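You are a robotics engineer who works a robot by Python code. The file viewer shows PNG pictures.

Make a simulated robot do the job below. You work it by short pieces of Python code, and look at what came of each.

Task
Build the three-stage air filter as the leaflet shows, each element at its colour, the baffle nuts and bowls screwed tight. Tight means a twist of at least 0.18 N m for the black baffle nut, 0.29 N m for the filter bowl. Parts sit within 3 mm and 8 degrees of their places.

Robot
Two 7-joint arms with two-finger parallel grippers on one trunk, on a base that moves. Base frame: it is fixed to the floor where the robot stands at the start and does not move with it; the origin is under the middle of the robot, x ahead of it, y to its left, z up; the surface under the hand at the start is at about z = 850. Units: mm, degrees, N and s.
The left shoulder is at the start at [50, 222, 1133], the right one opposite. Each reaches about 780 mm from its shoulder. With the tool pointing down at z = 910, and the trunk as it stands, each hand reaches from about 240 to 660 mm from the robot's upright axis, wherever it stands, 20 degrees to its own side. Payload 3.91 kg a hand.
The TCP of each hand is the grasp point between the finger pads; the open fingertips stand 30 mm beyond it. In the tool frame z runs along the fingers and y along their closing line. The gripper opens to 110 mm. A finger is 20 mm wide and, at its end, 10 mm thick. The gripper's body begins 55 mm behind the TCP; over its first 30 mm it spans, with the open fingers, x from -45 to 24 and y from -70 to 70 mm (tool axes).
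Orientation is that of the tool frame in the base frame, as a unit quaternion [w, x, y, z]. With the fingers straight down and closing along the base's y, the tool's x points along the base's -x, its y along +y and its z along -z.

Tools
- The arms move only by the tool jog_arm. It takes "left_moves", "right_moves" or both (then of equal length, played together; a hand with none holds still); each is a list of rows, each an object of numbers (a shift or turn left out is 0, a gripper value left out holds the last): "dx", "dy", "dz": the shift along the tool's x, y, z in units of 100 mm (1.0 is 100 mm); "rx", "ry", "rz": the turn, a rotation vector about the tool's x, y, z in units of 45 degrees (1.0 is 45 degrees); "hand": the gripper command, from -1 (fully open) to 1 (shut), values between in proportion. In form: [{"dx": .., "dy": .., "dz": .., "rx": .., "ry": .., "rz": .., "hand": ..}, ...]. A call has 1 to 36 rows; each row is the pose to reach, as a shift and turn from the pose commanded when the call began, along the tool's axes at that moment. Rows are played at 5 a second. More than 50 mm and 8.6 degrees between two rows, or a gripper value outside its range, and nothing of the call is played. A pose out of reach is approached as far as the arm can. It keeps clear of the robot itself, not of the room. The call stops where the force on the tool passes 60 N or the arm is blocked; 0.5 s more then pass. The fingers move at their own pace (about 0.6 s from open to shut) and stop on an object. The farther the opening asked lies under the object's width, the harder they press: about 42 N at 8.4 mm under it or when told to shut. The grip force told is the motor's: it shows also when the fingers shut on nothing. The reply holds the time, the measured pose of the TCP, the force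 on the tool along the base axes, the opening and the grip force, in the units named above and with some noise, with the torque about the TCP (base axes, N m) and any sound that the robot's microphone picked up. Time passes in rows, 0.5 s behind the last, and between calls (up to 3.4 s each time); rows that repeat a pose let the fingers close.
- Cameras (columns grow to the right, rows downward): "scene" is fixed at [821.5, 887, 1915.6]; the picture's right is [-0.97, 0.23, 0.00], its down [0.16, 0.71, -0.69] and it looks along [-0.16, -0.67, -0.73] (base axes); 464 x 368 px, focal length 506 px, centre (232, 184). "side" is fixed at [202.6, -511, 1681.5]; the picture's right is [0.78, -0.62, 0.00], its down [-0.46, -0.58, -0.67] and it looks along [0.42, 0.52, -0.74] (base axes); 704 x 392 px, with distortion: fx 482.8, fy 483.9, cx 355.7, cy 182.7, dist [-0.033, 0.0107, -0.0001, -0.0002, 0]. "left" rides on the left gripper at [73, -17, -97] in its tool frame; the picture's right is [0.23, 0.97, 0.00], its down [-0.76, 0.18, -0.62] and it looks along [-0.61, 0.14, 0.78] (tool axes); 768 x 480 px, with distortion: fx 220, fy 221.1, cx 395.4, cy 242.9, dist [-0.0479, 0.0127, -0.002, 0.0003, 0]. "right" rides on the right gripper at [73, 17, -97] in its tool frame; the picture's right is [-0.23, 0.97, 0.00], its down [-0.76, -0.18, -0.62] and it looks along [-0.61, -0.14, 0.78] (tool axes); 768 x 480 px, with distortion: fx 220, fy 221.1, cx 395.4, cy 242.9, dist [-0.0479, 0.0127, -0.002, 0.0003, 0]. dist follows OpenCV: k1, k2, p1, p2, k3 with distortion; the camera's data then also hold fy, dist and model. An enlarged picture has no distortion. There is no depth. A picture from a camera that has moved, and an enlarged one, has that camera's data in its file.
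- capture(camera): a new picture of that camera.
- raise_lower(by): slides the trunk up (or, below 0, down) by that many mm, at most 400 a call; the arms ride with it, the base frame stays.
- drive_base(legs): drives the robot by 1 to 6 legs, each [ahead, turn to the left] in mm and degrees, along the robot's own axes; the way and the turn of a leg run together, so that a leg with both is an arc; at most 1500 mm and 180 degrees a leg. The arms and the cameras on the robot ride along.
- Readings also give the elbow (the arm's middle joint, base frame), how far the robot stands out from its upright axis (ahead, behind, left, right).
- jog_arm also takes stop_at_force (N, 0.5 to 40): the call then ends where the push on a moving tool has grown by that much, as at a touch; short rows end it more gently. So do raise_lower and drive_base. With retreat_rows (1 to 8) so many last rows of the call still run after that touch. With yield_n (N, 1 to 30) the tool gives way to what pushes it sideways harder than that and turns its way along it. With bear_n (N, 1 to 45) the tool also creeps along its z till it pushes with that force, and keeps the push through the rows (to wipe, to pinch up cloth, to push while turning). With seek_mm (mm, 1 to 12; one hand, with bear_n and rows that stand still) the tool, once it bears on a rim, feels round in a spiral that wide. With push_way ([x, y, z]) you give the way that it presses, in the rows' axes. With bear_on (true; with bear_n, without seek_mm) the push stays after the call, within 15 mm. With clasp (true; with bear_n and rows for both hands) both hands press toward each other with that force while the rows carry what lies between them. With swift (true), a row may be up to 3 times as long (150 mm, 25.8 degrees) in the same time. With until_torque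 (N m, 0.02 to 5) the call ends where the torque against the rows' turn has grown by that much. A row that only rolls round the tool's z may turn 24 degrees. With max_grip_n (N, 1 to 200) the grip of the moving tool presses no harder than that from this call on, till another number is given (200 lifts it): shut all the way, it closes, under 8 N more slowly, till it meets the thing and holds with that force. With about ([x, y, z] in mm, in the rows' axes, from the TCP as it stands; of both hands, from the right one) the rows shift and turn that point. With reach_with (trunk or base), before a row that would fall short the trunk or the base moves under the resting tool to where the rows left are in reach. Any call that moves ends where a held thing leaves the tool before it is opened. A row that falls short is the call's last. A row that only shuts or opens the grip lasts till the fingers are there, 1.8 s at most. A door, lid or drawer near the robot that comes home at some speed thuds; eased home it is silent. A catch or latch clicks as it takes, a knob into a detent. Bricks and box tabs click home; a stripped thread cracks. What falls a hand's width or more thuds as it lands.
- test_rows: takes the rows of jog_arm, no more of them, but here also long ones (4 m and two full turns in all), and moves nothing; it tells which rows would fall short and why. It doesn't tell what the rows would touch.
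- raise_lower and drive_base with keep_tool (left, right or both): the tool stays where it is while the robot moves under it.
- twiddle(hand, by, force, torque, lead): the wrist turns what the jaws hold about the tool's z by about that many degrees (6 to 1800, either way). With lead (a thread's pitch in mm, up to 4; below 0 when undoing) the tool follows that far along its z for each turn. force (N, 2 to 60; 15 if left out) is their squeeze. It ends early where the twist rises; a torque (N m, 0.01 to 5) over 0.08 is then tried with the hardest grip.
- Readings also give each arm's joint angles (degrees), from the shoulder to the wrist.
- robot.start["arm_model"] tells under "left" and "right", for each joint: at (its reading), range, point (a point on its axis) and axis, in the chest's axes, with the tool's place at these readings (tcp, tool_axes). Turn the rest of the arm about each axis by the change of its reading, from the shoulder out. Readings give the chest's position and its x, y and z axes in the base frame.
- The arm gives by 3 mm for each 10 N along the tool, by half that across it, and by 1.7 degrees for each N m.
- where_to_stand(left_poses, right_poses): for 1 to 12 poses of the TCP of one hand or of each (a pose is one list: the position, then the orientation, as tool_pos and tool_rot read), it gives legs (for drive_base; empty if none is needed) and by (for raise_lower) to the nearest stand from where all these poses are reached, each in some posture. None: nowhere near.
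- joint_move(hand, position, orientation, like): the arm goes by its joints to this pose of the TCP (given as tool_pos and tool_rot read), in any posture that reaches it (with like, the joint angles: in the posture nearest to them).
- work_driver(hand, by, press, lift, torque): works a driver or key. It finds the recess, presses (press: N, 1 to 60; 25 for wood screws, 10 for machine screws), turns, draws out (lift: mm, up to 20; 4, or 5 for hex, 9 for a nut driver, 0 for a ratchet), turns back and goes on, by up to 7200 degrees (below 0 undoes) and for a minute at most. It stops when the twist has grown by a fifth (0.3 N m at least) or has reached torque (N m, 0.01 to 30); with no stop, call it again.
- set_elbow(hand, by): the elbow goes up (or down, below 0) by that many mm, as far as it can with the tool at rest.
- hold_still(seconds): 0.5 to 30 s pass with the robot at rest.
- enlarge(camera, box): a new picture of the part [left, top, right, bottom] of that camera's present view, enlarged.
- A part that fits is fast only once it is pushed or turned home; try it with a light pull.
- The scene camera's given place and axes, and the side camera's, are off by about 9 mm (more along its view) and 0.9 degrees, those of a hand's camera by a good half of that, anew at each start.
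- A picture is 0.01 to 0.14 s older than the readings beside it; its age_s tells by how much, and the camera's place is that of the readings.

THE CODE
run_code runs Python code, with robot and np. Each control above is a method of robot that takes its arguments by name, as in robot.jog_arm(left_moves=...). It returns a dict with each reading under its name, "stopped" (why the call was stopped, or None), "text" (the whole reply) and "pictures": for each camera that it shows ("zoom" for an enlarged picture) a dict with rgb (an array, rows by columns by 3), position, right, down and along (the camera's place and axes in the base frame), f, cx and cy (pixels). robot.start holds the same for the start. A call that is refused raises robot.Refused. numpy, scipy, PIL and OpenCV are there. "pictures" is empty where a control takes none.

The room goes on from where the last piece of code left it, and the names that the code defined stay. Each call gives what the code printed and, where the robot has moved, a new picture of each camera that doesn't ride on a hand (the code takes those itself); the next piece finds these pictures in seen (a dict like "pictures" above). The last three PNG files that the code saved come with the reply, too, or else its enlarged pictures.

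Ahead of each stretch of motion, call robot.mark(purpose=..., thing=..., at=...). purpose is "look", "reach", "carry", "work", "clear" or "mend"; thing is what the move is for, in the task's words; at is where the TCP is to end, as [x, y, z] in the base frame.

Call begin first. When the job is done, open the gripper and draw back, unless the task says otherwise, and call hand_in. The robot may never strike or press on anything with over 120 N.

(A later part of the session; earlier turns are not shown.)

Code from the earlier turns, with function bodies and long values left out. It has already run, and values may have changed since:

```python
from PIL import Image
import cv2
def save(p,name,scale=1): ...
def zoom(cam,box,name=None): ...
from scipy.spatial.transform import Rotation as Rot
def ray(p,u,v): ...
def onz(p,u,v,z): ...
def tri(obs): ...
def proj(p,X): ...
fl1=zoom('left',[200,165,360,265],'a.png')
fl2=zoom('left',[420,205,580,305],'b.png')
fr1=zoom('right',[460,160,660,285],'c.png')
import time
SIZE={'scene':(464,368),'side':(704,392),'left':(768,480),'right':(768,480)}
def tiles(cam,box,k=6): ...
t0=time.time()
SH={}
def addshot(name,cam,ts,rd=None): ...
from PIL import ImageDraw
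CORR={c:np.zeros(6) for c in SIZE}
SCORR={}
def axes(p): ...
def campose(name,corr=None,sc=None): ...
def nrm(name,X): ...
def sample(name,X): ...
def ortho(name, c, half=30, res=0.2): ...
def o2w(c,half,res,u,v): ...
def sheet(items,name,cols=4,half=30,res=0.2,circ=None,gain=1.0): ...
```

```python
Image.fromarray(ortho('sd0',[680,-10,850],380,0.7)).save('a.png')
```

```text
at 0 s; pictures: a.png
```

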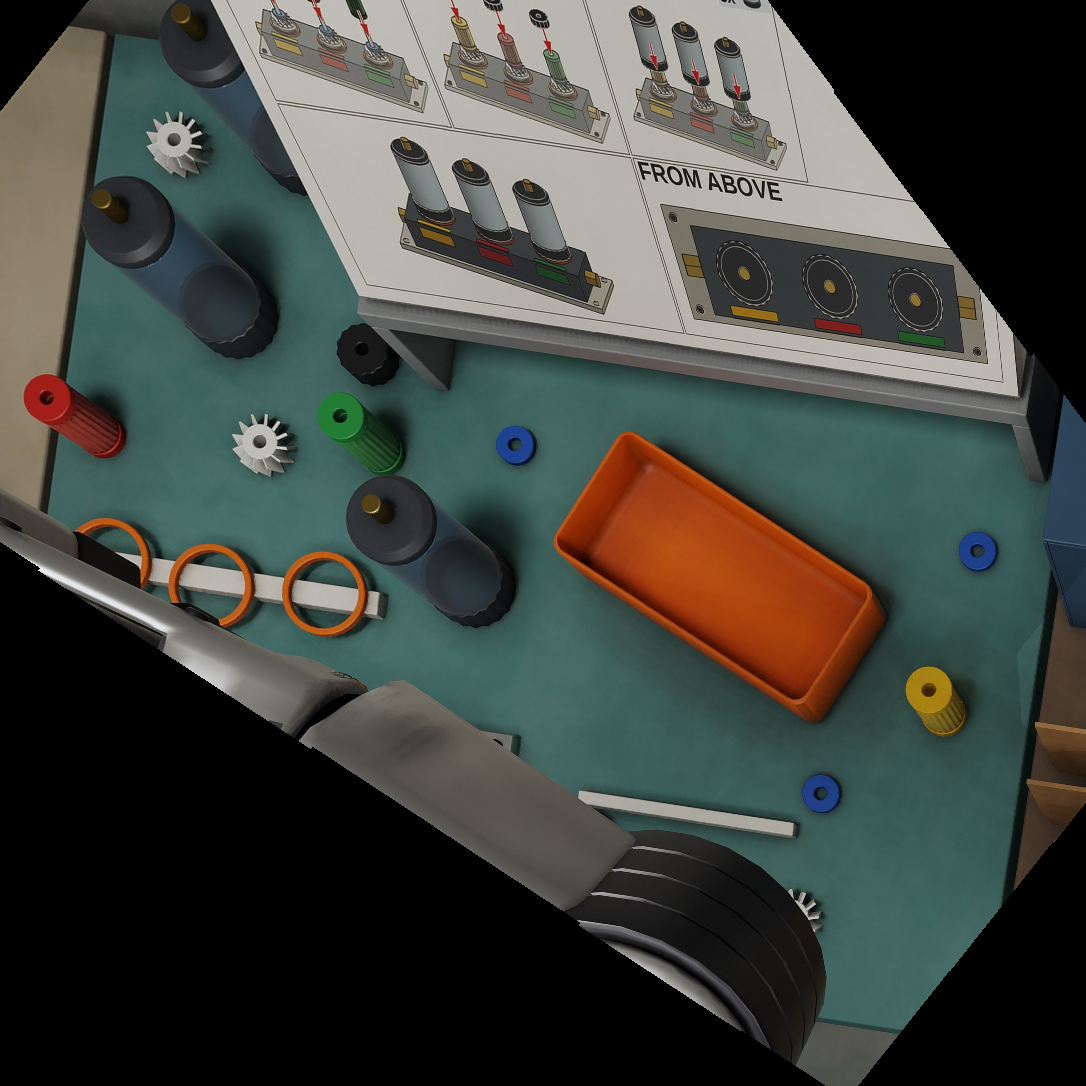

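```python
from scipy.optimize import least_squares
OBS={}  # (shot,pt)->(normalized xy, sigma)
def addobs(sh,pt,X,sig_mm=0.5):
    o,R=campose(sh);OBS[(sh,pt)]=(nrm(sh,np.array(X,float)),sig_mm/np.linalg.norm(X-o))
picks={'sc0':dict(w1=(825,792),w2=(981,557),w3=(534,453),n1=(704,903),n2=(609,838),n3=(404,368),v1=(805,917),v2=(297,454),v3=(220,162),eR=(161,445),eG=(444,463),eY=(1005,727),b1=(609,614),b2=(361,327),b3=(440,152),tY=(290,807),tR=(431,829),tG=(571,851),sB=(522,751),sC=(85,798),sD=(103,686),rA=(152,571),rB=(252,597),rC=(362,604),lY=(205,824),lR=(335,845),lG=(466,865),bY=(222,776),bR=(355,796),bG=(487,816)),
'r0':dict(w1=(849,809),w2=(1011,560),w3=(539,457),n1=(712,918),n2=(611,852),n3=(390,359),v1=(823,936),eG=(384,415),eY=(1003,698),b1=(458,485),tY=(8,678),tR=(179,702),tG=(352,727),sA=(504,880),sB=(522,762),sC=(69,815),rA=(132,577),lY=(112,801),lR=(254,822),lG=(397,844),bY=(107,735),bR=(253,757),bG=(400,779)),
'l0':dict(w1=(826,816),w2=(981,583),w3=(534,474),n1=(706,919),n2=(609,854),eR=(140,412),b1=(611,512),tY=(224,692),tR=(395,721),tG=(565,749),sA=(503,880),sC=(80,808),sD=(99,696),rA=(147,580),rC=(360,615),lY=(180,801),lR=(318,825),lG=(457,848),bY=(190,739),bR=(334,763),bG=(477,787)),
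'sd0':dict(w1=(821,793),w2=(977,550),w3=(515,444),n3=(362,349),v2=(260,441),v3=(174,140),eR=(46,397),eG=(340,415),eY=(929,690),b1=(371,504),b2=(101,199),b3=(181,12),rB=(211,585),rC=(324,593))}
for sh,d in picks.items():
    for k,uv in d.items(): addobs(sh,k,o2w([680,-10,850],380,0.7,*uv),0.8)
PT={}
def tript(k):
    A=np.zeros((3,3));b=np.zeros(3);n=0
    for (sh,kk),(xy,s) in OBS.items():
        if kk==k:
            o,R=campose(sh);d=R@np.r_[xy,1];d/=np.linalg.norm(d);M=np.eye(3)-np.outer(d,d);A+=M;b+=M@o;n+=1
    return np.linalg.solve(A,b) if n>1 else None
SAMEZ=[['w1','w2','w3'],['n1','n2','n3'],['v1','v2','v3'],['eR','eG','eY'],['b1','b2','b3'],['tY','tR','tG'],['sA','sB','sC','sD'],['lY','lR','lG'],['bY','bR','bG']]
VERT=[('tY','bY'),('tR','bR'),('tG','bG')]
FOBS=[] # (cam, normalized xy, point in the tool frame, sigma)
CAMT={'left':(np.array([73,-17,-97.]),),'right':(np.array([73,17,-97.]),)}
def q2R(q): return Rot.from_quat([q[1],q[2],q[3],q[0]]).as_matrix()
def R2q(R):
    q=Rot.from_matrix(R).as_quat();return [float(q[3]),float(q[0]),float(q[1]),float(q[2])]
for h,sh in (('left','l0'),('right','r0')):
    p=SH[sh]['tiles'][0];Rt=q2R(robot.start[h+'_tool_rot']);t=np.array(robot.start[h+'_tool_pos'])
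    print(h,Rt.T@(p['position']-t));print(np.round(Rt.T@axes(p),4).tolist())
def bundle(verbose=True,extra=None):
    cams=list(CORR);shots=[s for s in SH if SH[s]['cam'] in('left','right') and any(k[0]==s for k in OBS)]
    names=sorted({k for _,k in OBS})
    for k in names:
        if k not in PT: PT[k]=tript(k)
    names=[k for k in names if PT.get(k) is not None]
    x0=np.concatenate([CORR[c] for c in cams]+[SCORR.get(s,np.zeros(6)) for s in shots]+[PT[k] for k in names])
    nc=6*len(cams);ns=6*len(shots)
    by={}
    for (sh,k),(xy,s) in OBS.items():
        if k in names: by.setdefault(sh,[]).append((names.index(k),xy,s))
    by={sh:(np.array([a[0] for a in v]),np.array([a[1] for a in v]),np.array([a[2] for a in v])) for sh,v in by.items()}
    def un(x):
        return {c:x[6*i:6*i+6] for i,c in enumerate(cams)},{s:x[nc+6*i:nc+6*i+6] for i,s in enumerate(shots)},x[nc+ns:].reshape(-1,3)
    def f(x,det=False):
        C,S,P=un(x);r=[];D={}
        for sh,(ix,xy,s) in by.items():
            o,R=campose(sh,C[SH[sh]['cam']],S.get(sh,np.zeros(6)));Y=(P[ix]-o)@R
            e=(Y[:,:2]/Y[:,2:]-xy);r.append((e/s[:,None]).ravel())
            if det: D[sh]={names[i]:round(float(np.linalg.norm(ee)*yy[2]),1) for i,ee,yy in zip(ix,e,Y)}
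        if det: return D
        for c in cams:
            k=1 if c in('scene','side') else 0.6
            r.append(C[c]/np.r_[[np.radians(0.6*k)]*3,5*k,5*k,8*k])
        for s in shots: r.append(S[s]/np.r_[[np.radians(0.06)]*3,0.35,0.35,0.35])
        I={k:P[i] for i,k in enumerate(names)}
        for g in SAMEZ:
            z=np.array([I[k][2] for k in g if k in I])
            if len(z)>1: r.append((z-z.mean())/0.15)
        for a,b in VERT:
            if a in I and b in I: r.append((I[a]-I[b])[:2]/0.15)
        for cam,xy,Xt,s in FOBS:
            o,R=camtool(cam,C[cam]);Y=(Xt-o)@R;r.append((Y[:2]/Y[2]-xy)/s)
        if extra: r.append(np.atleast_1d(extra(I,C)))
        return np.concatenate(r)
    res=least_squares(f,x0,x_scale='jac',loss='soft_l1',f_scale=2.0)
    C,S,P=un(res.x);CORR.update({k:v.copy() for k,v in C.items()});SCORR.update({k:v.copy() for k,v in S.items()})
    for i,k in enumerate(names): PT[k]=P[i].copy()
    cov=np.linalg.inv(res.jac.T@res.jac);sd=np.sqrt(np.diag(cov))
    if verbose:
        for i,c in enumerate(cams): print(c,np.degrees(C[c][:3]).round(2).tolist(),C[c][3:].round(1),'sd',np.degrees(sd[6*i:6*i+3]).round(2).tolist(),sd[6*i+3:6*i+6])
        if verbose>1:
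            for i,k in enumerate(names): print(k,P[i],sd[nc+ns+3*i:nc+ns+3*i+3])
        for sh,d in f(res.x,True).items(): print(sh,d)
    return res
bundle(2)
for z,h,sh in ((fl1,'left','l0'),(fl2,'left','l0'),(fr1,'right','r0')):
    Rt=q2R(robot.start[h+'_tool_rot']);t=np.array(robot.start[h+'_tool_pos'])
    print([proj(z,t+Rt@np.array([x,y,30.]))[0] for y in(-55,55) for x in(10,-10)])
```

```text
left [ 73.3 -19.4 -97.3]
[[0.2273, -0.7622, -0.6061], [0.9738, 0.1776, 0.1419], [-0.0005, -0.6225, 0.7826]]
right [ 72.9  15.7 -97.4]
[[-0.2264, -0.7623, -0.6064], [0.974, -0.1778, -0.1401], [-0.001, -0.6223, 0.7827]]
scene [0.54, 0.44, -0.11] [ 2.5  2.3 -3.9] sd [0.11, 0.16, 0.18] [4.  3.6 5.8]
side [-0.53, -0.1, 0.68] [-1.   3.2 -0.5] sd [0.18, 0.2, 0.22] [3.8 3.7 4.9]
left [-0.12, 0.07, -0.33] [ -1.5   1.3 -10.1] sd [0.13, 0.17, 0.17] [2.3 2.1 3.9]
right [0.5, 0.16, 0.73] [ 1.4 -0.1  8.9] sd [0.16, 0.18, 0.17] [2.4 2.2 3.8]
b1 [633.   22.5 951. ] [3.3 2.4 4.2]
b2 [817.2 182.7 951. ] [3.9 2.7 4.2]
b3 [928.7 132.2 951. ] [4.4 3.  4.2]
bG [490.8  69.7 912.3] [3.  2.2 4.3]
bR [504.9 157.9 912.3] [2.9 2.2 4.3]
bY [519.1 246.3 912.3] [3.  2.3 4.3]
eG [724.9  83.7 893.7] [3.6 2.5 4.5]
eR [737.9 276.1 893.7] [3.6 2.6 4.5]
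eY [ 543.3 -299.9  893.7] [3.5 3.3 4.5]
lG [455.   75.3 902.5] [2.9 2.2 4.3]
lR [469.2 163.5 902.5] [2.9 2.2 4.3]
lY [483.5 251.4 902.5] [2.9 2.3 4.3]
n1 [ 414.6 -121.6  865.7] [3.1 2.6 4.6]
n2 [459.4 -54.6 865.7] [3.1 2.4 4.6]
n3 [788.2  89.7 865.7] [3.9 2.7 4.6]
rA [647.5 265.4 864.8] [3.4 2.5 4.6]
rB [629.7 195.3 865.1] [3.3 2.4 4.7]
rC [623.9 118.2 865.2] [3.3 2.4 4.6]
sA [441.4  17.2 863.8] [3.  2.3 4.5]
sB [520.6   4.7 863.8] [3.2 2.4 4.5]
sC [489.2 311.2 863.8] [3.  2.4 4.5]
sD [567.5 298.4 863.7] [3.2 2.5 4.5]
tG [490.8  69.8 977.1] [2.9 2.2 4.1]
tR [504.8 157.9 977.1] [2.9 2.1 4.1]
tY [519.  246.2 977. ] [3.  2.3 4.1]
v1 [ 402.4 -195.8  862.5] [3.2 2.9 4.7]
v2 [728.6 162.4 862.5] [3.7 2.6 4.7]
v3 [931.8 216.8 862.5] [4.5 3.  4.7]
w1 [ 488.6 -214.9  857.7] [3.3 2.9 4.6]
w2 [ 653.8 -324.2  857.7] [3.9 3.6 4.7]
w3 [728.4  -8.  857.7] [3.7 2.6 4.6]
sc0 {'w1': 0.2, 'w2': 0.2, 'w3': 0.3, 'n1': 0.6, 'n2': 0.6, 'n3': 0.3, 'v1': 0.1, 'v2': 0.0, 'v3': 0.2, 'eR': 0.2, 'eG': 0.3, 'eY': 0.2, 'b1': 0.2, 'b2': 0.1, 'b3': 0.2, 'tY': 0.6, 'tR': 0.5, 'tG': 0.6, 'sB': 0.2, 'sC': 0.4, 'sD': 0.3, 'rA': 0.5, 'rB': 0.2, 'rC': 0.4, 'lY': 0.3, 'lR': 0.4, 'lG': 0.1, 'bY': 0.3, 'bR': 0.4, 'bG': 0.6}
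r0 {'w1': 0.2, 'w2': 0.2, 'w3': 0.3, 'n1': 0.3, 'n2': 0.3, 'n3': 0.1, 'v1': 0.1, 'eG': 0.3, 'eY': 0.0, 'b1': 0.3, 'tY': 0.7, 'tR': 0.2, 'tG': 0.5, 'sA': 0.5, 'sB': 0.1, 'sC': 0.2, 'rA': 0.1, 'lY': 0.2, 'lR': 0.2, 'lG': 0.2, 'bY': 0.4, 'bR': 0.2, 'bG': 0.4}
l0 {'w1': 0.0, 'w2': 0.1, 'w3': 0.1, 'n1': 0.2, 'n2': 0.1, 'eR': 0.2, 'b1': 0.1, 'tY': 0.1, 'tR': 0.3, 'tG': 0.1, 'sA': 0.2, 'sC': 0.4, 'sD': 0.3, 'rA': 0.2, 'rC': 0.2, 'lY': 0.5, 'lR': 0.1, 'lG': 0.1, 'bY': 1.1, 'bR': 0.4, 'bG': 0.0}
sd0 {'w1': 0.2, 'w2': 0.3, 'w3': 0.2, 'n3': 0.3, 'v2': 0.1, 'v3': 0.2, 'eR': 0.1, 'eG': 0.1, 'eY': 0.2, 'b1': 0.2, 'b2': 0.1, 'b3': 0.2, 'rB': 0.2, 'rC': 0.2}
[array([556.6,  86.4]), array([556.1, 216.5]), array([1325.8,  249.3]), array([1267.4,  354.5])]
[array([-490.2, -105.1]), array([-490.7,   25.7]), array([282.9,  58.7]), array([224.2, 164.4])]
[array([-530.2,  212.5]), array([-485.3,  296.1]), array([80.6, 82.9]), array([ 79.1, 186.4])]
at 0 s; pictures: none, as the robot has not moved
```

```python
for i in range(4):
    r=robot.capture(camera='left')
    print({k:v for k,v in r.items() if k not in('pictures',)}, r['pictures']['left']['position'].tolist(),r['pictures']['left']['right'].tolist())
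fl1=zoom('left',[260,160,360,222]);fl2=zoom('left',[430,195,530,257])
fr1=zoom('right',[440,160,540,222]);fr2=zoom('right',[245,208,345,270])
S=Image.new('RGB',(1536,960))
for i,z in enumerate((fl1,fl2,fr2,fr1)):
    S.paste(Image.fromarray((255*(z['rgb']/255.)**0.7).astype(np.uint8)),((i%2)*768,(i//2)*480))
S.save('a.png')
```

```text
{'stopped': None, 'text': 'taken', 'taken': ''} [373.9, 350.2, 1298.3] [-0.2293, 0.9734, 0.0005]
{'stopped': None, 'text': 'taken', 'taken': ''} [373.9, 350.2, 1298.3] [-0.2293, 0.9734, 0.0005]
{'stopped': None, 'text': 'taken', 'taken': ''} [373.9, 350.2, 1298.3] [-0.2293, 0.9734, 0.0005]
{'stopped': None, 'text': 'taken', 'taken': ''} [373.9, 350.2, 1298.3] [-0.2293, 0.9734, 0.0005]
at 0 s; pictures: a.png
```

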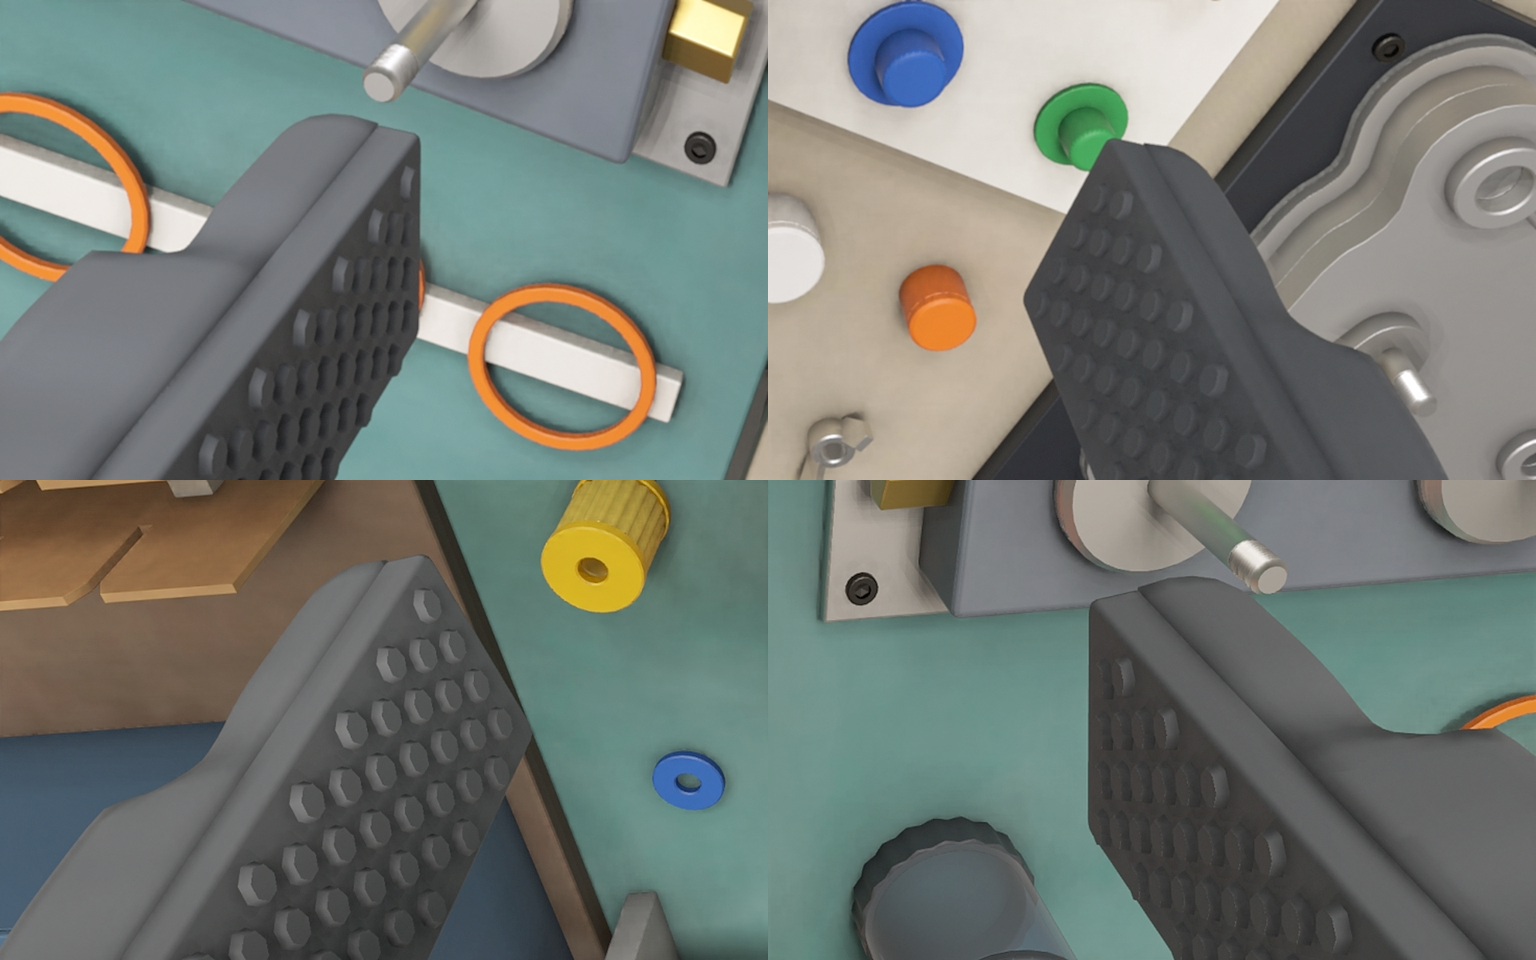

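```python
def orth(M):
    U,_,Vt=np.linalg.svd(M);return U@Vt
MOUNT={'left':(np.array([73,-17,-97.2]),orth(np.array([[0.2269,-0.7622,-0.6062],[0.9739,0.1777,0.1412],[0,-0.6224,0.7827]]))),
       'right':(np.array([73,17,-97.2]),orth(np.array([[-0.2269,-0.7622,-0.6062],[0.9739,-0.1777,-0.1412],[0,-0.6224,0.7827]])))}
def camtool(cam,c=None):
    c=CORR[cam] if c is None else c
    t,R0=MOUNT[cam];return t+R0@c[3:],R0@Rot.from_rotvec(c[:3]).as_matrix()
def nn(z,u,v): return np.array([(u+0.5-z['cx'])/z['f'],(v+0.5-z['cy'])/z['f']])
FC=[('left',nn(fl1,421,135),(1,-1)),('left',nn(fl1,420,336),(-1,-1)),('left',nn(fl2,340,138),(1,1)),('left',nn(fl2,254,299),(-1,1)),
    ('right',nn(fr2,427,74),(1,-1)),('right',nn(fr2,533,256),(-1,-1)),('right',nn(fr1,321,121),(1,1)),('right',nn(fr1,320,348),(-1,1))]
# with the rotations from the bundle, solve the mount shift and the finger sizes
for h in('left','right'):
  for w in (10,):
    def f(x):
        c=np.r_[CORR[h][:3],x[:3]];o,R=camtool(h,c);r=[]
        for cam,xy,(sx,sy) in FC:
            if cam==h:
                Y=(np.array([sx*x[3],sy*55,30])-o)@R;r+=list((Y[:2]/Y[2]-xy)*Y[2])
        return r
    s=least_squares(f,[0,0,0,10]);print(h,s.x,s.fun.round(2).tolist(),camtool(h,np.r_[CORR[h][:3],s.x[:3]])[0],camtool(h)[0])
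```

```text
left [-0.1  3.2 -5.1  9.6] [0.01, 0.11, -0.02, -0.05, 0.06, -0.09, -0.05, 0.03] [  73.6  -17.3 -103.2] [  77.8  -19.7 -105.9]
right [ 2.7 -0.1 13.4  9.6] [-0.09, -0.1, 0.01, -0.29, 0.05, 0.13, 0.04, 0.26] [ 64.3  17.8 -86.6] [ 67.4  17.1 -90.2]
at 0 s; pictures: none, as the robot has not moved
```

```python
FOBS[:]=[(cam,xy,np.array([sx*9.6,sy*55,30.]),0.4/150) for cam,xy,(sx,sy) in FC]
bundle(2)
sheet([(sh,PT[k],k) for k in('w1','n2','eY') for sh in('sc0','sd0','l0','r0')],'a.png',half=25,res=0.14,gain=1.4)
sheet([(sh,PT[k],k) for k in('v1','v2','v3') for sh in('sc0','sd0','l0','r0')],'b.png',half=25,res=0.14)
sheet([(sh,PT[k],k) for k in('rA','rC','bR') for sh in('sc0','sd0','l0','r0')],'c.png',half=35,res=0.2)
```

```text
scene [0.5, 0.46, -0.02] [-2.2  5.9 -7. ] sd [0.11, 0.12, 0.12] [2.7 2.5 3.1]
side [-0.54, 0.01, 0.73] [-0.   3.1  1.7] sd [0.17, 0.18, 0.15] [3.2 3.3 2.8]
left [-0.13, 0.05, -0.27] [-0.1  3.2 -5.1] sd [0.13, 0.11, 0.1] [0.4 0.4 0.5]
right [0.45, 0.17, 0.84] [ 2.7 -0.2 13.4] sd [0.15, 0.12, 0.09] [0.4 0.4 0.4]
b1 [637.6  23.5 946.8] [1.  0.8 1.3]
b2 [822.7 184.  946.8] [1.5 1.1 1.3]
b3 [934.5 133.2 946.8] [1.8 1.3 1.3]
bG [494.9  71.1 907.9] [0.7 0.6 1.2]
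bR [509.2 159.6 907.9] [0.8 0.5 1.2]
bY [523.6 248.2 907.9] [0.8 0.6 1.2]
eG [730.   84.9 889.3] [1.4 0.9 1.5]
eR [743.3 277.9 889.3] [1.4 0.9 1.5]
eY [ 547.1 -299.6  889.3] [1.2 1.5 1.5]
lG [459.   76.7 898. ] [0.8 0.6 1.2]
lR [473.4 165.2 898. ] [0.8 0.6 1.2]
lY [487.9 253.5 898. ] [0.9 0.6 1.2]
n1 [ 418.3 -120.7  861.3] [0.9 1.  1.5]
n2 [463.3 -53.5 861.2] [0.9 0.8 1.5]
n3 [793.5  90.9 861.2] [1.6 1.  1.5]
rA [652.6 267.4 860.4] [1.2 0.8 1.6]
rB [634.6 197.  860.6] [1.3 1.  1.7]
rC [628.7 119.7 860.7] [1.2 0.8 1.6]
sA [445.3  18.5 859.2] [0.9 0.8 1.4]
sB [524.8   5.9 859.2] [1.1 0.9 1.4]
sC [493.7 313.6 859.2] [1.  0.7 1.4]
sD [572.2 300.5 859.2] [1.1 0.8 1.4]
tG [494.9  71.1 972.9] [0.7 0.6 1. ]
tR [509.1 159.6 972.9] [0.7 0.5 1. ]
tY [523.5 248.2 972.9] [0.8 0.6 1. ]
v1 [ 406. -195.  858.] [1.  1.2 1.6]
v2 [733.7 163.7 858. ] [1.4 1.  1.6]
v3 [937.8 218.  858. ] [1.9 1.3 1.6]
w1 [ 492.4 -214.4  853.1] [1.1 1.2 1.7]
w2 [ 658.  -324.2  853.1] [1.5 1.6 1.7]
w3 [733.3  -7.2 853.1] [1.4 1.  1.7]
sc0 {'w1': 0.3, 'w2': 0.1, 'w3': 0.3, 'n1': 0.5, 'n2': 0.7, 'n3': 0.2, 'v1': 0.2, 'v2': 0.0, 'v3': 0.3, 'eR': 0.2, 'eG': 0.2, 'eY': 0.3, 'b1': 0.2, 'b2': 0.1, 'b3': 0.1, 'tY': 0.6, 'tR': 0.6, 'tG': 0.6, 'sB': 0.2, 'sC': 0.4, 'sD': 0.3, 'rA': 0.5, 'rB': 0.3, 'rC': 0.3, 'lY': 0.2, 'lR': 0.4, 'lG': 0.0, 'bY': 0.3, 'bR': 0.3, 'bG': 0.6}
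r0 {'w1': 0.1, 'w2': 0.1, 'w3': 0.3, 'n1': 0.2, 'n2': 0.2, 'n3': 0.2, 'v1': 0.1, 'eG': 0.3, 'eY': 0.1, 'b1': 0.4, 'tY': 0.7, 'tR': 0.2, 'tG': 0.4, 'sA': 0.5, 'sB': 0.1, 'sC': 0.2, 'rA': 0.1, 'lY': 0.2, 'lR': 0.2, 'lG': 0.2, 'bY': 0.4, 'bR': 0.2, 'bG': 0.4}
l0 {'w1': 0.0, 'w2': 0.1, 'w3': 0.1, 'n1': 0.2, 'n2': 0.1, 'eR': 0.2, 'b1': 0.1, 'tY': 0.1, 'tR': 0.2, 'tG': 0.1, 'sA': 0.2, 'sC': 0.3, 'sD': 0.3, 'rA': 0.3, 'rC': 0.2, 'lY': 0.5, 'lR': 0.1, 'lG': 0.1, 'bY': 1.2, 'bR': 0.4, 'bG': 0.0}
sd0 {'w1': 0.1, 'w2': 0.3, 'w3': 0.2, 'n3': 0.4, 'v2': 0.0, 'v3': 0.2, 'eR': 0.1, 'eG': 0.2, 'eY': 0.2, 'b1': 0.2, 'b2': 0.1, 'b3': 0.2, 'rB': 0.3, 'rC': 0.2}
at 0 s; pictures: a.png, b.png, c.png
```

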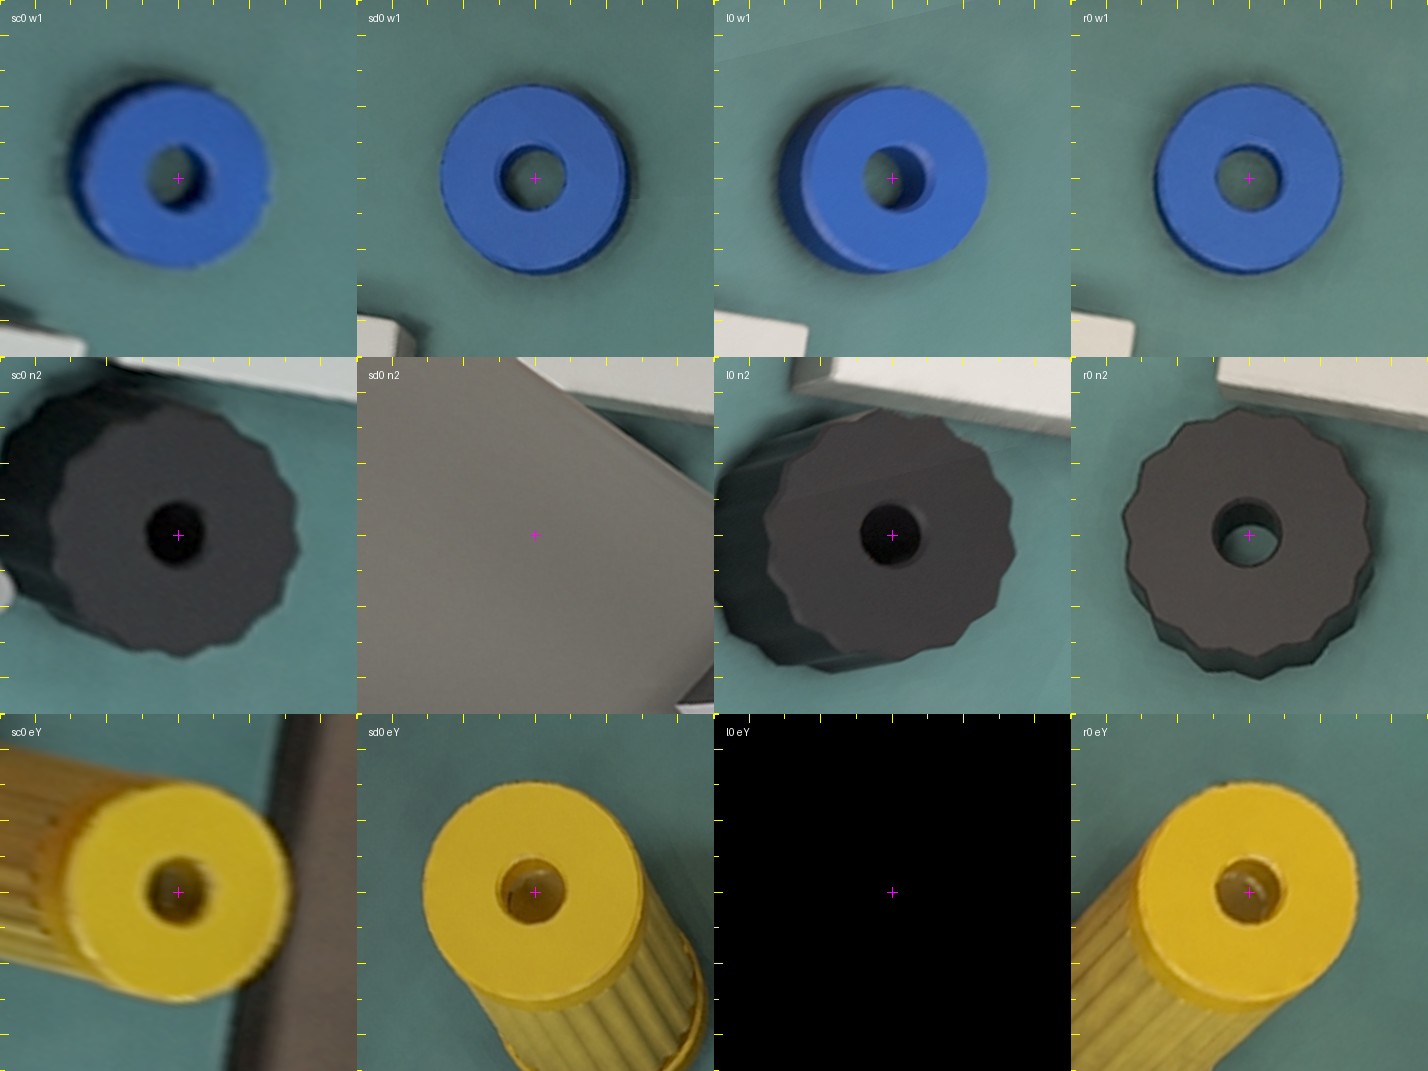

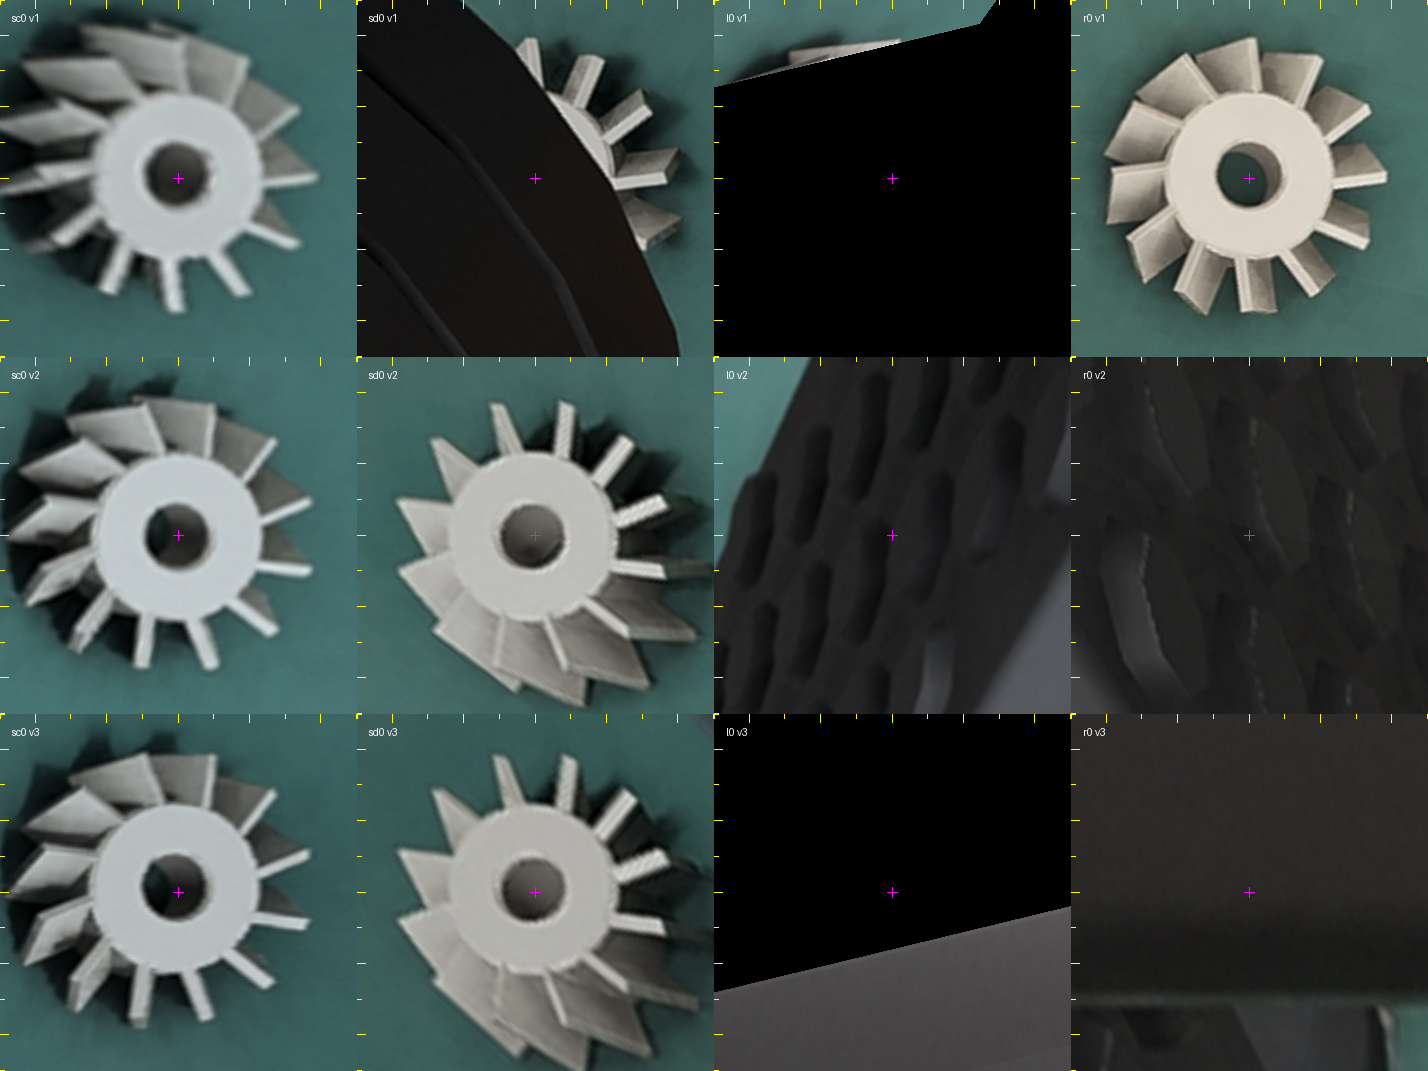

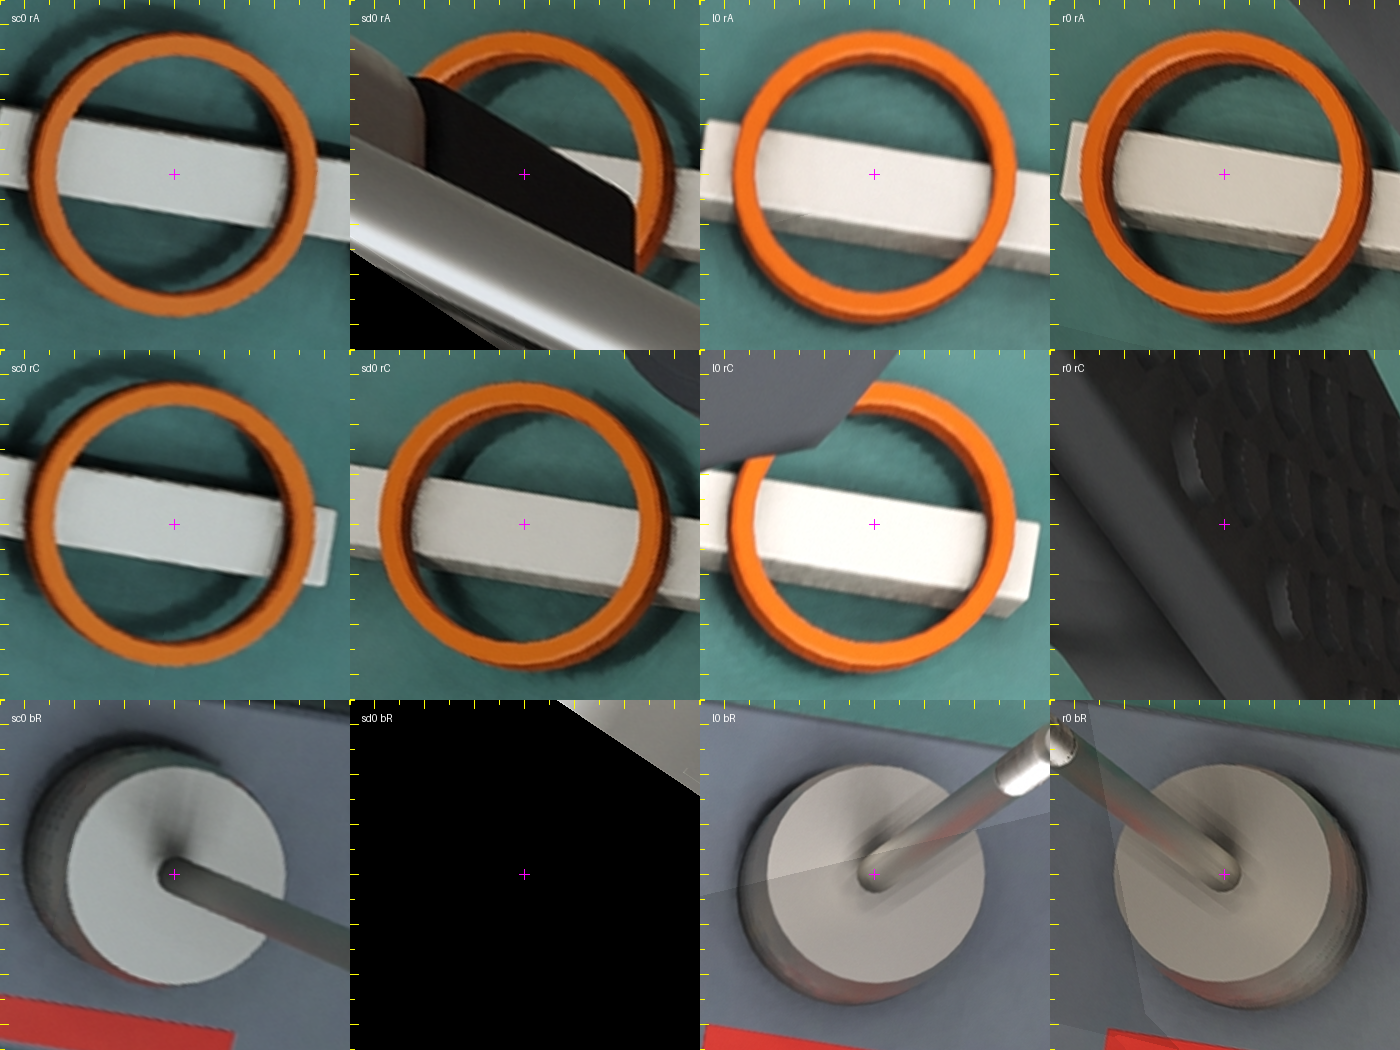

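```python
def Rdown(yaw,tilt=0):
    # yaw 0: fingers close along base y, camera toward the robot; tilt>0: fingertips point away from the camera side (forward)
    return (Rot.from_euler('z',yaw,degrees=True)*Rot.from_euler('y',-tilt,degrees=True)).as_matrix()@np.diag([-1.,1,-1])
def pose(p,yaw,tilt=0): return [float(a) for a in p]+R2q(Rdown(yaw,tilt))
print(Rdown(0,30))
def wts(**k):
    try:
        r=robot.where_to_stand(**k);return r['text']
    except Exception as e: return repr(e)
man=[pose([495,71,1010],0),pose([523,248,1010],0),pose([495,71,930],0),pose([523,248,930],0)]
print('man',wts(left_poses=man))
print('v3',wts(left_poses=[pose([938,218,881],0)]))
print('v3+man',wts(left_poses=[pose([938,218,881],0)]+man))
print('v3 30',wts(left_poses=[pose([938,218,881],0,30)]))
print('v3 45',wts(left_poses=[pose([938,218,881],0,45)]))
print('b3',wts(left_poses=[pose([934,133,920],0)]))
print('b2',wts(left_poses=[pose([823,184,920],0)]))
print('n3',wts(left_poses=[pose([793,91,881],0)]))
print('w3',wts(left_poses=[pose([733,-7,881],0)]))
print('w2',wts(right_poses=[pose([658,-324,881],0)]))
print('rings',wts(left_poses=[pose([652,267,883],80),pose([629,120,883],80)]))
a=zoom('scene',[280,100,464,368],'a.png')
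b=zoom('side',[0,0,360,392],'b.png')
c=zoom('right',[200,0,700,130],'c.png')
```

```text
[[-0.9  0.   0.5]
 [ 0.   1.   0. ]
 [-0.5  0.  -0.9]]
man legs: [[75.0, 0.0]]
by: 0.0
v3 legs: [[0.0, 18.4], [237.2, 0.0], [0.0, -78.4]]
by: -200.0
v3+man legs: None
by: None
v3 30 legs: [[0.0, 18.4], [237.2, 0.0], [0.0, -48.4]]
by: -200.0
v3 45 legs: [[0.0, 18.4], [237.2, 0.0], [0.0, -33.4]]
by: -100.0
b3 legs: [[0.0, 18.4], [237.2, 0.0], [0.0, -78.4]]
by: -200.0
b2 legs: [[150.0, 0.0], [0.0, -60.0]]
by: 0.0
n3 legs: [[0.0, 18.4], [237.2, 0.0], [0.0, -48.4]]
by: -200.0
w3 legs: [[150.0, 0.0], [0.0, -30.0]]
by: 0.0
w2 legs: [[150.0, 0.0]]
by: 0.0
rings legs: [[150.0, 0.0]]
by: 0.0
at 0 s; pictures: scene, side, a.png, b.png, c.png
```

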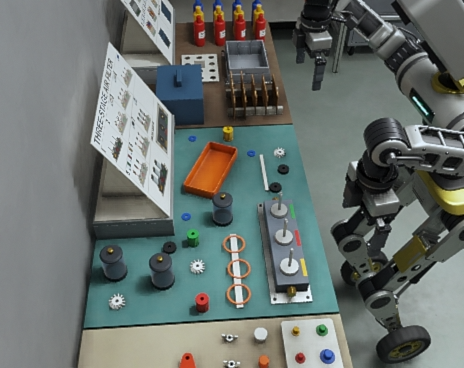

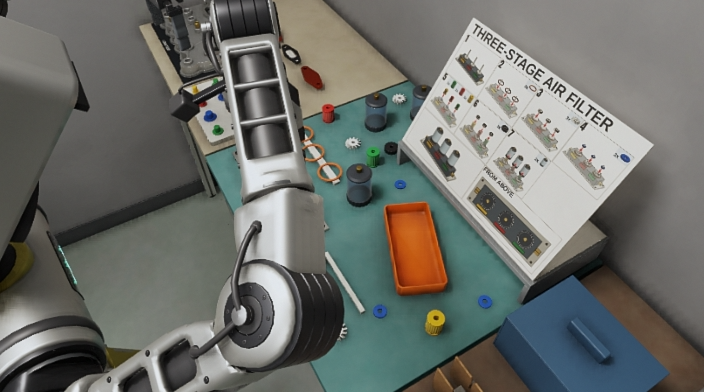

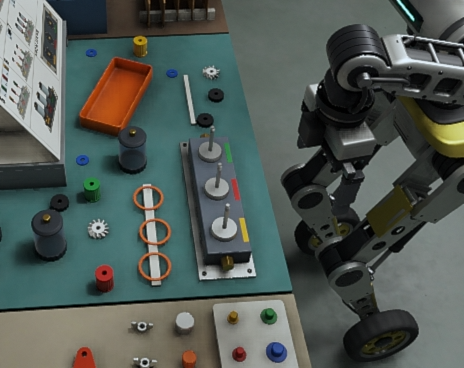

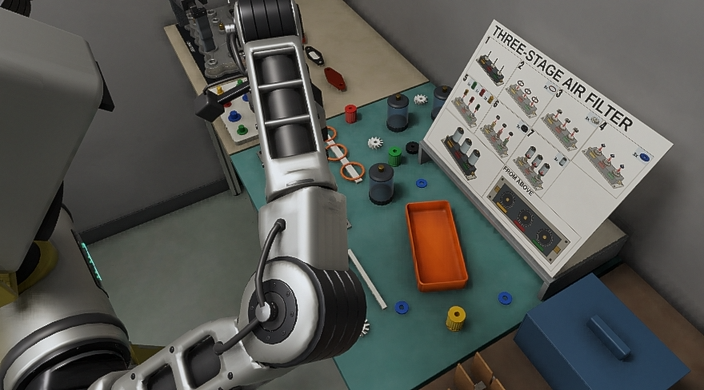

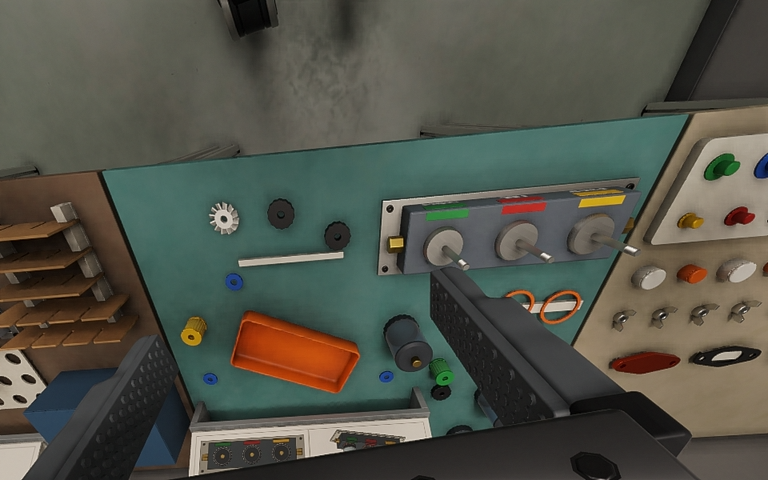

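```python
AM=robot.start['arm_model']
def fk(h,q):
    m=AM[h];R=np.eye(3);t=np.zeros(3);P=[];A=[]
    for i in range(7):
        a=np.array(m['axis'][i]);a=a/np.linalg.norm(a);p=np.array(m['point'][i])
        P.append(R@p+t);A.append(R@a)
        Ri=Rot.from_rotvec(a*np.radians(q[i]-m['at'][i])).as_matrix()
        t=t+R@(p-Ri@p);R=R@Ri
    return R@np.array(m['tcp'])+t,R@orth(np.array(m['tool_axes']).T),np.array(P),np.array(A)
def ik(h,p,Rd,q0,it=80,center=0.0):
    rg=np.array(AM[h]['range']);q=np.array(q0,float);mid=rg.mean(1);hw=(rg[:,1]-rg[:,0])/2
    for k in range(it):
        x,R,P,A=fk(h,q);e=np.r_[p-x,200*Rot.from_matrix(Rd@R.T).as_rotvec()]
        J=np.vstack([np.cross(A,x-P).T,200*A.T])
        if np.linalg.norm(e)<0.2 and (center==0 or k>25): break
        n=np.linalg.norm(e);e=e*min(1,60/max(n,1e-9))
        Ji=J.T@np.linalg.inv(J@J.T+25*np.eye(6));dq=Ji@e
        if center and k<it-15:
            u=(q-mid)/hw;g=-center*u**5;dq+=(np.eye(7)-np.linalg.pinv(J)@J)@g
        q=np.clip(q+np.degrees(dq),rg[:,0],rg[:,1])
    x,R,P,A=fk(h,q);err=np.linalg.norm(np.r_[p-x,200*Rot.from_matrix(Rd@R.T).as_rotvec()])
    return q,err,float(np.min(np.minimum(q-rg[:,0],rg[:,1]-q)))
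def tochest(st,p,R):
    Rz=Rot.from_euler('z',st[2],degrees=True).as_matrix()
    return Rz.T@(np.array(p,float)-np.array([st[0],st[1],st[3]])),Rz.T@R
Q0={h:np.array(AM[h]['at']) for h in AM}
def chk(st,h,p,yaw,tilt=0,q0=None):
    pc,Rc=tochest(st,p,Rdown(yaw,tilt));q,e,m=ik(h,pc,Rc,Q0[h] if q0 is None else q0,center=0.3)
    return q,e,m
TG=[('left','Yhi',[523,248,1025],-9,0),('left','Ylo',[523,248,930],-9,0),('left','Ghi',[495,71,1025],-9,0),('left','Glo',[495,71,930],-9,0),('left','Gbowl',[495,71,1080],-9,0),('left','Rbowl',[509,160,1080],-9,0),
('left','v2',[734,164,881],-9,0),('left','eR',[743,278,890],-9,0),('left','eG',[730,85,890],-9,0),('left','w3',[733,-7,881],-9,0),('left','n3',[793,91,881],-9,0),('left','b2',[823,184,930],-9,0),
('left','v3t',[921,218,877],0,35),('left','b3t',[925,133,930],-9,35),
('right','v1',[406,-195,881],-9,0),('right','v1hi',[406,-195,1010],-9,0),('right','n1',[418,-121,881],-9,0),('right','w2',[658,-324,881],-9,0),('right','eY',[547,-300,890],-9,0),('right','Glo',[495,71,930],20,0),('right','Rlo',[509,160,930],20,0),('right','Ylo',[523,248,950],20,0),('right','Yhi',[523,248,1025],20,0),('right','b1',[638,23,930],20,0)]
for st in ([200,20,-9,1133],[200,20,-9,1230],[200,50,-9,1180]):
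    print(st)
    for h,n,p,y,t in TG:
        q,e,m=chk(st,h,p,y,t);print('  ',h,n,q.round(0),'err %.1f marg %.0f'%(e,m))
```

```text
[200, 20, -9, 1133]
   left Yhi [-11. 116.  22. 137. 115. -79.  52.] err 0.0 marg 7
   left Ylo [-28. 117.  16. 140.  96. -63.  58.] err 0.0 marg 4
   left Ghi [-47. 147.  66. 131. 120. -70.  86.] err 0.9 marg 0
   left Glo [-65. 147.  63. 134.  97. -66.  96.] err 8.5 marg 0
   left Gbowl [-41. 146.  71. 127. 129. -77.  81.] err 0.0 marg 1
   left Rbowl [-28. 129.  54. 132. 128. -80.  66.] err 0.0 marg 12
   left v2 [-66. 147.  42.  85. 116. -58.  38.] err 22.1 marg 0
   left eR [-63. 137.  34.  83. 118. -59.  22.] err 0.0 marg 3
   left eG [-66. 147.  51.  83. 113. -62.  47.] err 90.3 marg 0
   left w3 [-66. 147.  55.  78. 113. -62.  55.] err 192.1 marg 0
   left n3 [-66. 147.  49.  67. 120. -63.  35.] err 154.0 marg 0
   left b2 [-66. 147.  47.  57. 125. -71.  19.] err 91.0 marg 0
   left v3t [-66. 147.  35.  61. 100. -28.  48.] err 135.3 marg 0
   left b3t [-66. 147.  45.  61. 101. -35.  40.] err 146.2 marg 0
   right v1 [  80.   59.  -98.  144. -107.   86.  -90.] err 24.3 marg 0
   right v1hi [112.  59. -92. 144. -70.  90. -92.] err 20.9 marg 0
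   right n1 [  90.   36. -107.  142. -103.   80.  -73.] err 0.0 marg 2
   right w2 [  87.   47.  -97.   84.  -91.   81. -143.] err 0.0 marg 29
   right eY [  87.   62.  -97.  115.  -95.   82. -127.] err 0.0 marg 29
   right Glo [ 100.   -4. -100.  103.  -83.   77. -103.] err 0.0 marg 19
   right Rlo [  96.  -21.  -97.   81.  -83.   81. -108.] err 0.0 marg 2
   right Ylo [  95.  -23.  -93.   57.  -83.   87. -115.] err 139.7 marg 0
   right Yhi [ 111.  -23.  -91.   54.  -69.   89. -118.] err 136.7 marg 0
   right b1 [  95.   -0.  -99.   77.  -83.   82. -132.] err 0.0 marg 23
[200, 20, -9, 1230]
   left Yhi [-28. 117.  16. 140.  95. -63.  59.] err 0.0 marg 4
   left Ylo [-51. 126.  15. 135.  75. -45.  72.] err 0.0 marg 9
   left Ghi [-66. 147.  63. 134.  96. -66.  97.] err 8.6 marg 0
   left Glo [-66. 147.  48. 131.  78. -53. 105.] err 81.2 marg 0
   left Gbowl [-54. 147.  65. 133. 110. -67.  91.] err 4.6 marg 0
   left Rbowl [-38. 132.  44. 140. 110. -65.  74.] err 0.0 marg 4
   left v2 [-66. 147.  34.  81. 117. -44.  38.] err 122.6 marg 0
   left eR [-66. 146.  22.  78. 129. -42.  16.] err 66.6 marg 0
   left eG [-66. 147.  42.  82. 112. -48.  48.] err 168.8 marg 0
   left w3 [-66. 147.  48.  79. 111. -49.  57.] err 257.3 marg 0
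   left n3 [-66. 147.  43.  67. 120. -51.  36.] err 229.1 marg 0
   left b2 [-66. 147.  41.  58. 127. -58.  19.] err 164.9 marg 0
   left v3t [-66. 147.  30.  61.  84. -18.  68.] err 242.4 marg 0
   left b3t [-66. 147.  38.  62.  92. -23.  54.] err 227.7 marg 0
   right v1 [  62.   56. -103.  138. -128.   79.  -93.] err 0.0 marg 6
   right v1hi [ 88.  60. -98. 144. -98.  86. -90.] err 34.0 marg 0
   right n1 [  70.   36. -110.  133. -124.   79.  -77.] err 0.0 marg 11
   right w2 [  75.   43.  -97.   76.  -97.   71. -145.] err 0.0 marg 27
   right eY [  73.   59.  -98.  108. -106.   71. -127.] err 0.0 marg 36
   right Glo [  83.   -5. -106.   99.  -99.   76. -103.] err 0.0 marg 18
   right Rlo [  78.  -21. -101.   77. -100.   81. -109.] err 0.0 marg 2
   right Ylo [  75.  -23.  -96.   54. -101.   85. -116.] err 150.8 marg 0
   right Yhi [  91.  -23.  -94.   57.  -87.   87. -115.] err 141.5 marg 0
   right b1 [  82.   -1. -102.   73.  -94.   77. -133.] err 0.0 marg 22
[200, 50, -9, 1180]
   left Yhi [-27. 121.  29. 139. 107. -68.  61.] err 0.0 marg 5
   left Ylo [-45. 127.  23. 138.  87. -52.  71.] err 0.0 marg 6
   left Ghi [-64. 147.  73. 130. 106. -73.  96.] err 25.7 marg 0
   left Glo [-66. 147.  59. 130.  89. -61. 103.] err 73.0 marg 0
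   left Gbowl [-54. 147.  75. 127. 118. -75.  90.] err 21.3 marg 0
   left Rbowl [-38. 136.  56. 135. 121. -72.  74.] err 0.0 marg 9
   left v2 [-66. 147.  41.  83. 115. -52.  41.] err 92.2 marg 0
   left eR [-66. 145.  29.  82. 123. -50.  24.] err 16.2 marg 0
   left eG [-66. 147.  48.  82. 113. -56.  51.] err 152.8 marg 0
   left w3 [-66. 147.  53.  78. 112. -56.  58.] err 249.8 marg 0
   left n3 [-66. 147.  48.  67. 119. -57.  38.] err 211.3 marg 0
   left b2 [-66. 147.  46.  58. 125. -65.  23.] err 142.1 marg 0
   left v3t [-66. 147.  34.  62.  89. -24.  62.] err 199.8 marg 0
   left b3t [-66. 147.  43.  62.  94. -30.  51.] err 205.4 marg 0
   right v1 [  69.   66.  -99.  144. -118.   81.  -99.] err 0.0 marg 0
   right v1hi [ 98.  69. -92. 144. -84.  90. -99.] err 33.6 marg 0
   right n1 [  77.   45. -107.  140. -116.   81.  -81.] err 0.0 marg 4
   right w2 [  81.   47.  -96.   78.  -94.   76. -148.] err 0.0 marg 24
   right eY [  79.   65.  -96.  110. -100.   77. -133.] err 0.0 marg 34
   right Glo [  93.    1. -104.  107.  -91.   76. -103.] err 0.0 marg 24
   right Rlo [  89.  -16. -101.   87.  -90.   80. -106.] err 0.0 marg 7
   right Ylo [  86.  -23.  -95.   63.  -92.   86. -114.] err 89.2 marg 0
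   right Yhi [ 101.  -23.  -93.   63.  -77.   87. -115.] err 84.9 marg 0
   right b1 [  89.    5. -101.   81.  -89.   79. -133.] err 0.0 marg 28
at 0 s; pictures: none, as the robot has not moved
```

```python
rng=np.random.default_rng(0)
st=[200,20,-9,1133]
for h,p in (('left',[640,200,950]),('right',[500,-150,950])):
    rg=np.array(AM[h]['range']);sols=[]
    for i in range(60):
        q,e,m=chk(st,h,p,-9,0,q0=rng.uniform(rg[:,0],rg[:,1]))
        if e<1 and not any(np.abs(q-s).max()<25 for s in sols):
            sols.append(q);print(h,q.round(0),'marg %.0f'%m,'elbow',fk(h,q)[2][3])
```

```text
left [  79.   58.  -76.  113.  -93.   97. -126.] marg 18 elbow [220.9 465.2 -26.8]
left [-48. 134.  38. 113. 110. -63.  49.] marg 13 elbow [220.3 429.1 131.1]
left [ 105.   58. -107.  113.  -84.   83. -127.] marg 31 elbow [219.7 464.2  40.4]
left [  75.   58.  -70.  113.   85. -100.   53.] marg 15 elbow [221.3 463.1 -40.1]
left [  99.   59. -100.  113.   94.  -86.   54.] marg 29 elbow [219.9 466.2  24.1]
left [ -47.  134.   36.  113.  -69.   62. -132.] marg 13 elbow [220.4 426.3 135.2]
right [-55. 147.  54. 128. 106. -62.  82.] marg 0 elbow [ 267.4 -371.6  139.2]
right [ 89.  42. -87. 128.  90. -92.  86.] marg 16 elbow [ 284.1 -406.9   -5. ]
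right [ 104.   41. -103.  128.  -84.   80.  -94.] marg 16 elbow [ 281.3 -403.    52.6]
right [-54. 147.  54. 128. -74.  61. -98.] marg 0 elbow [ 266.9 -370.8  140.8]
at 0 s; pictures: none, as the robot has not moved
```

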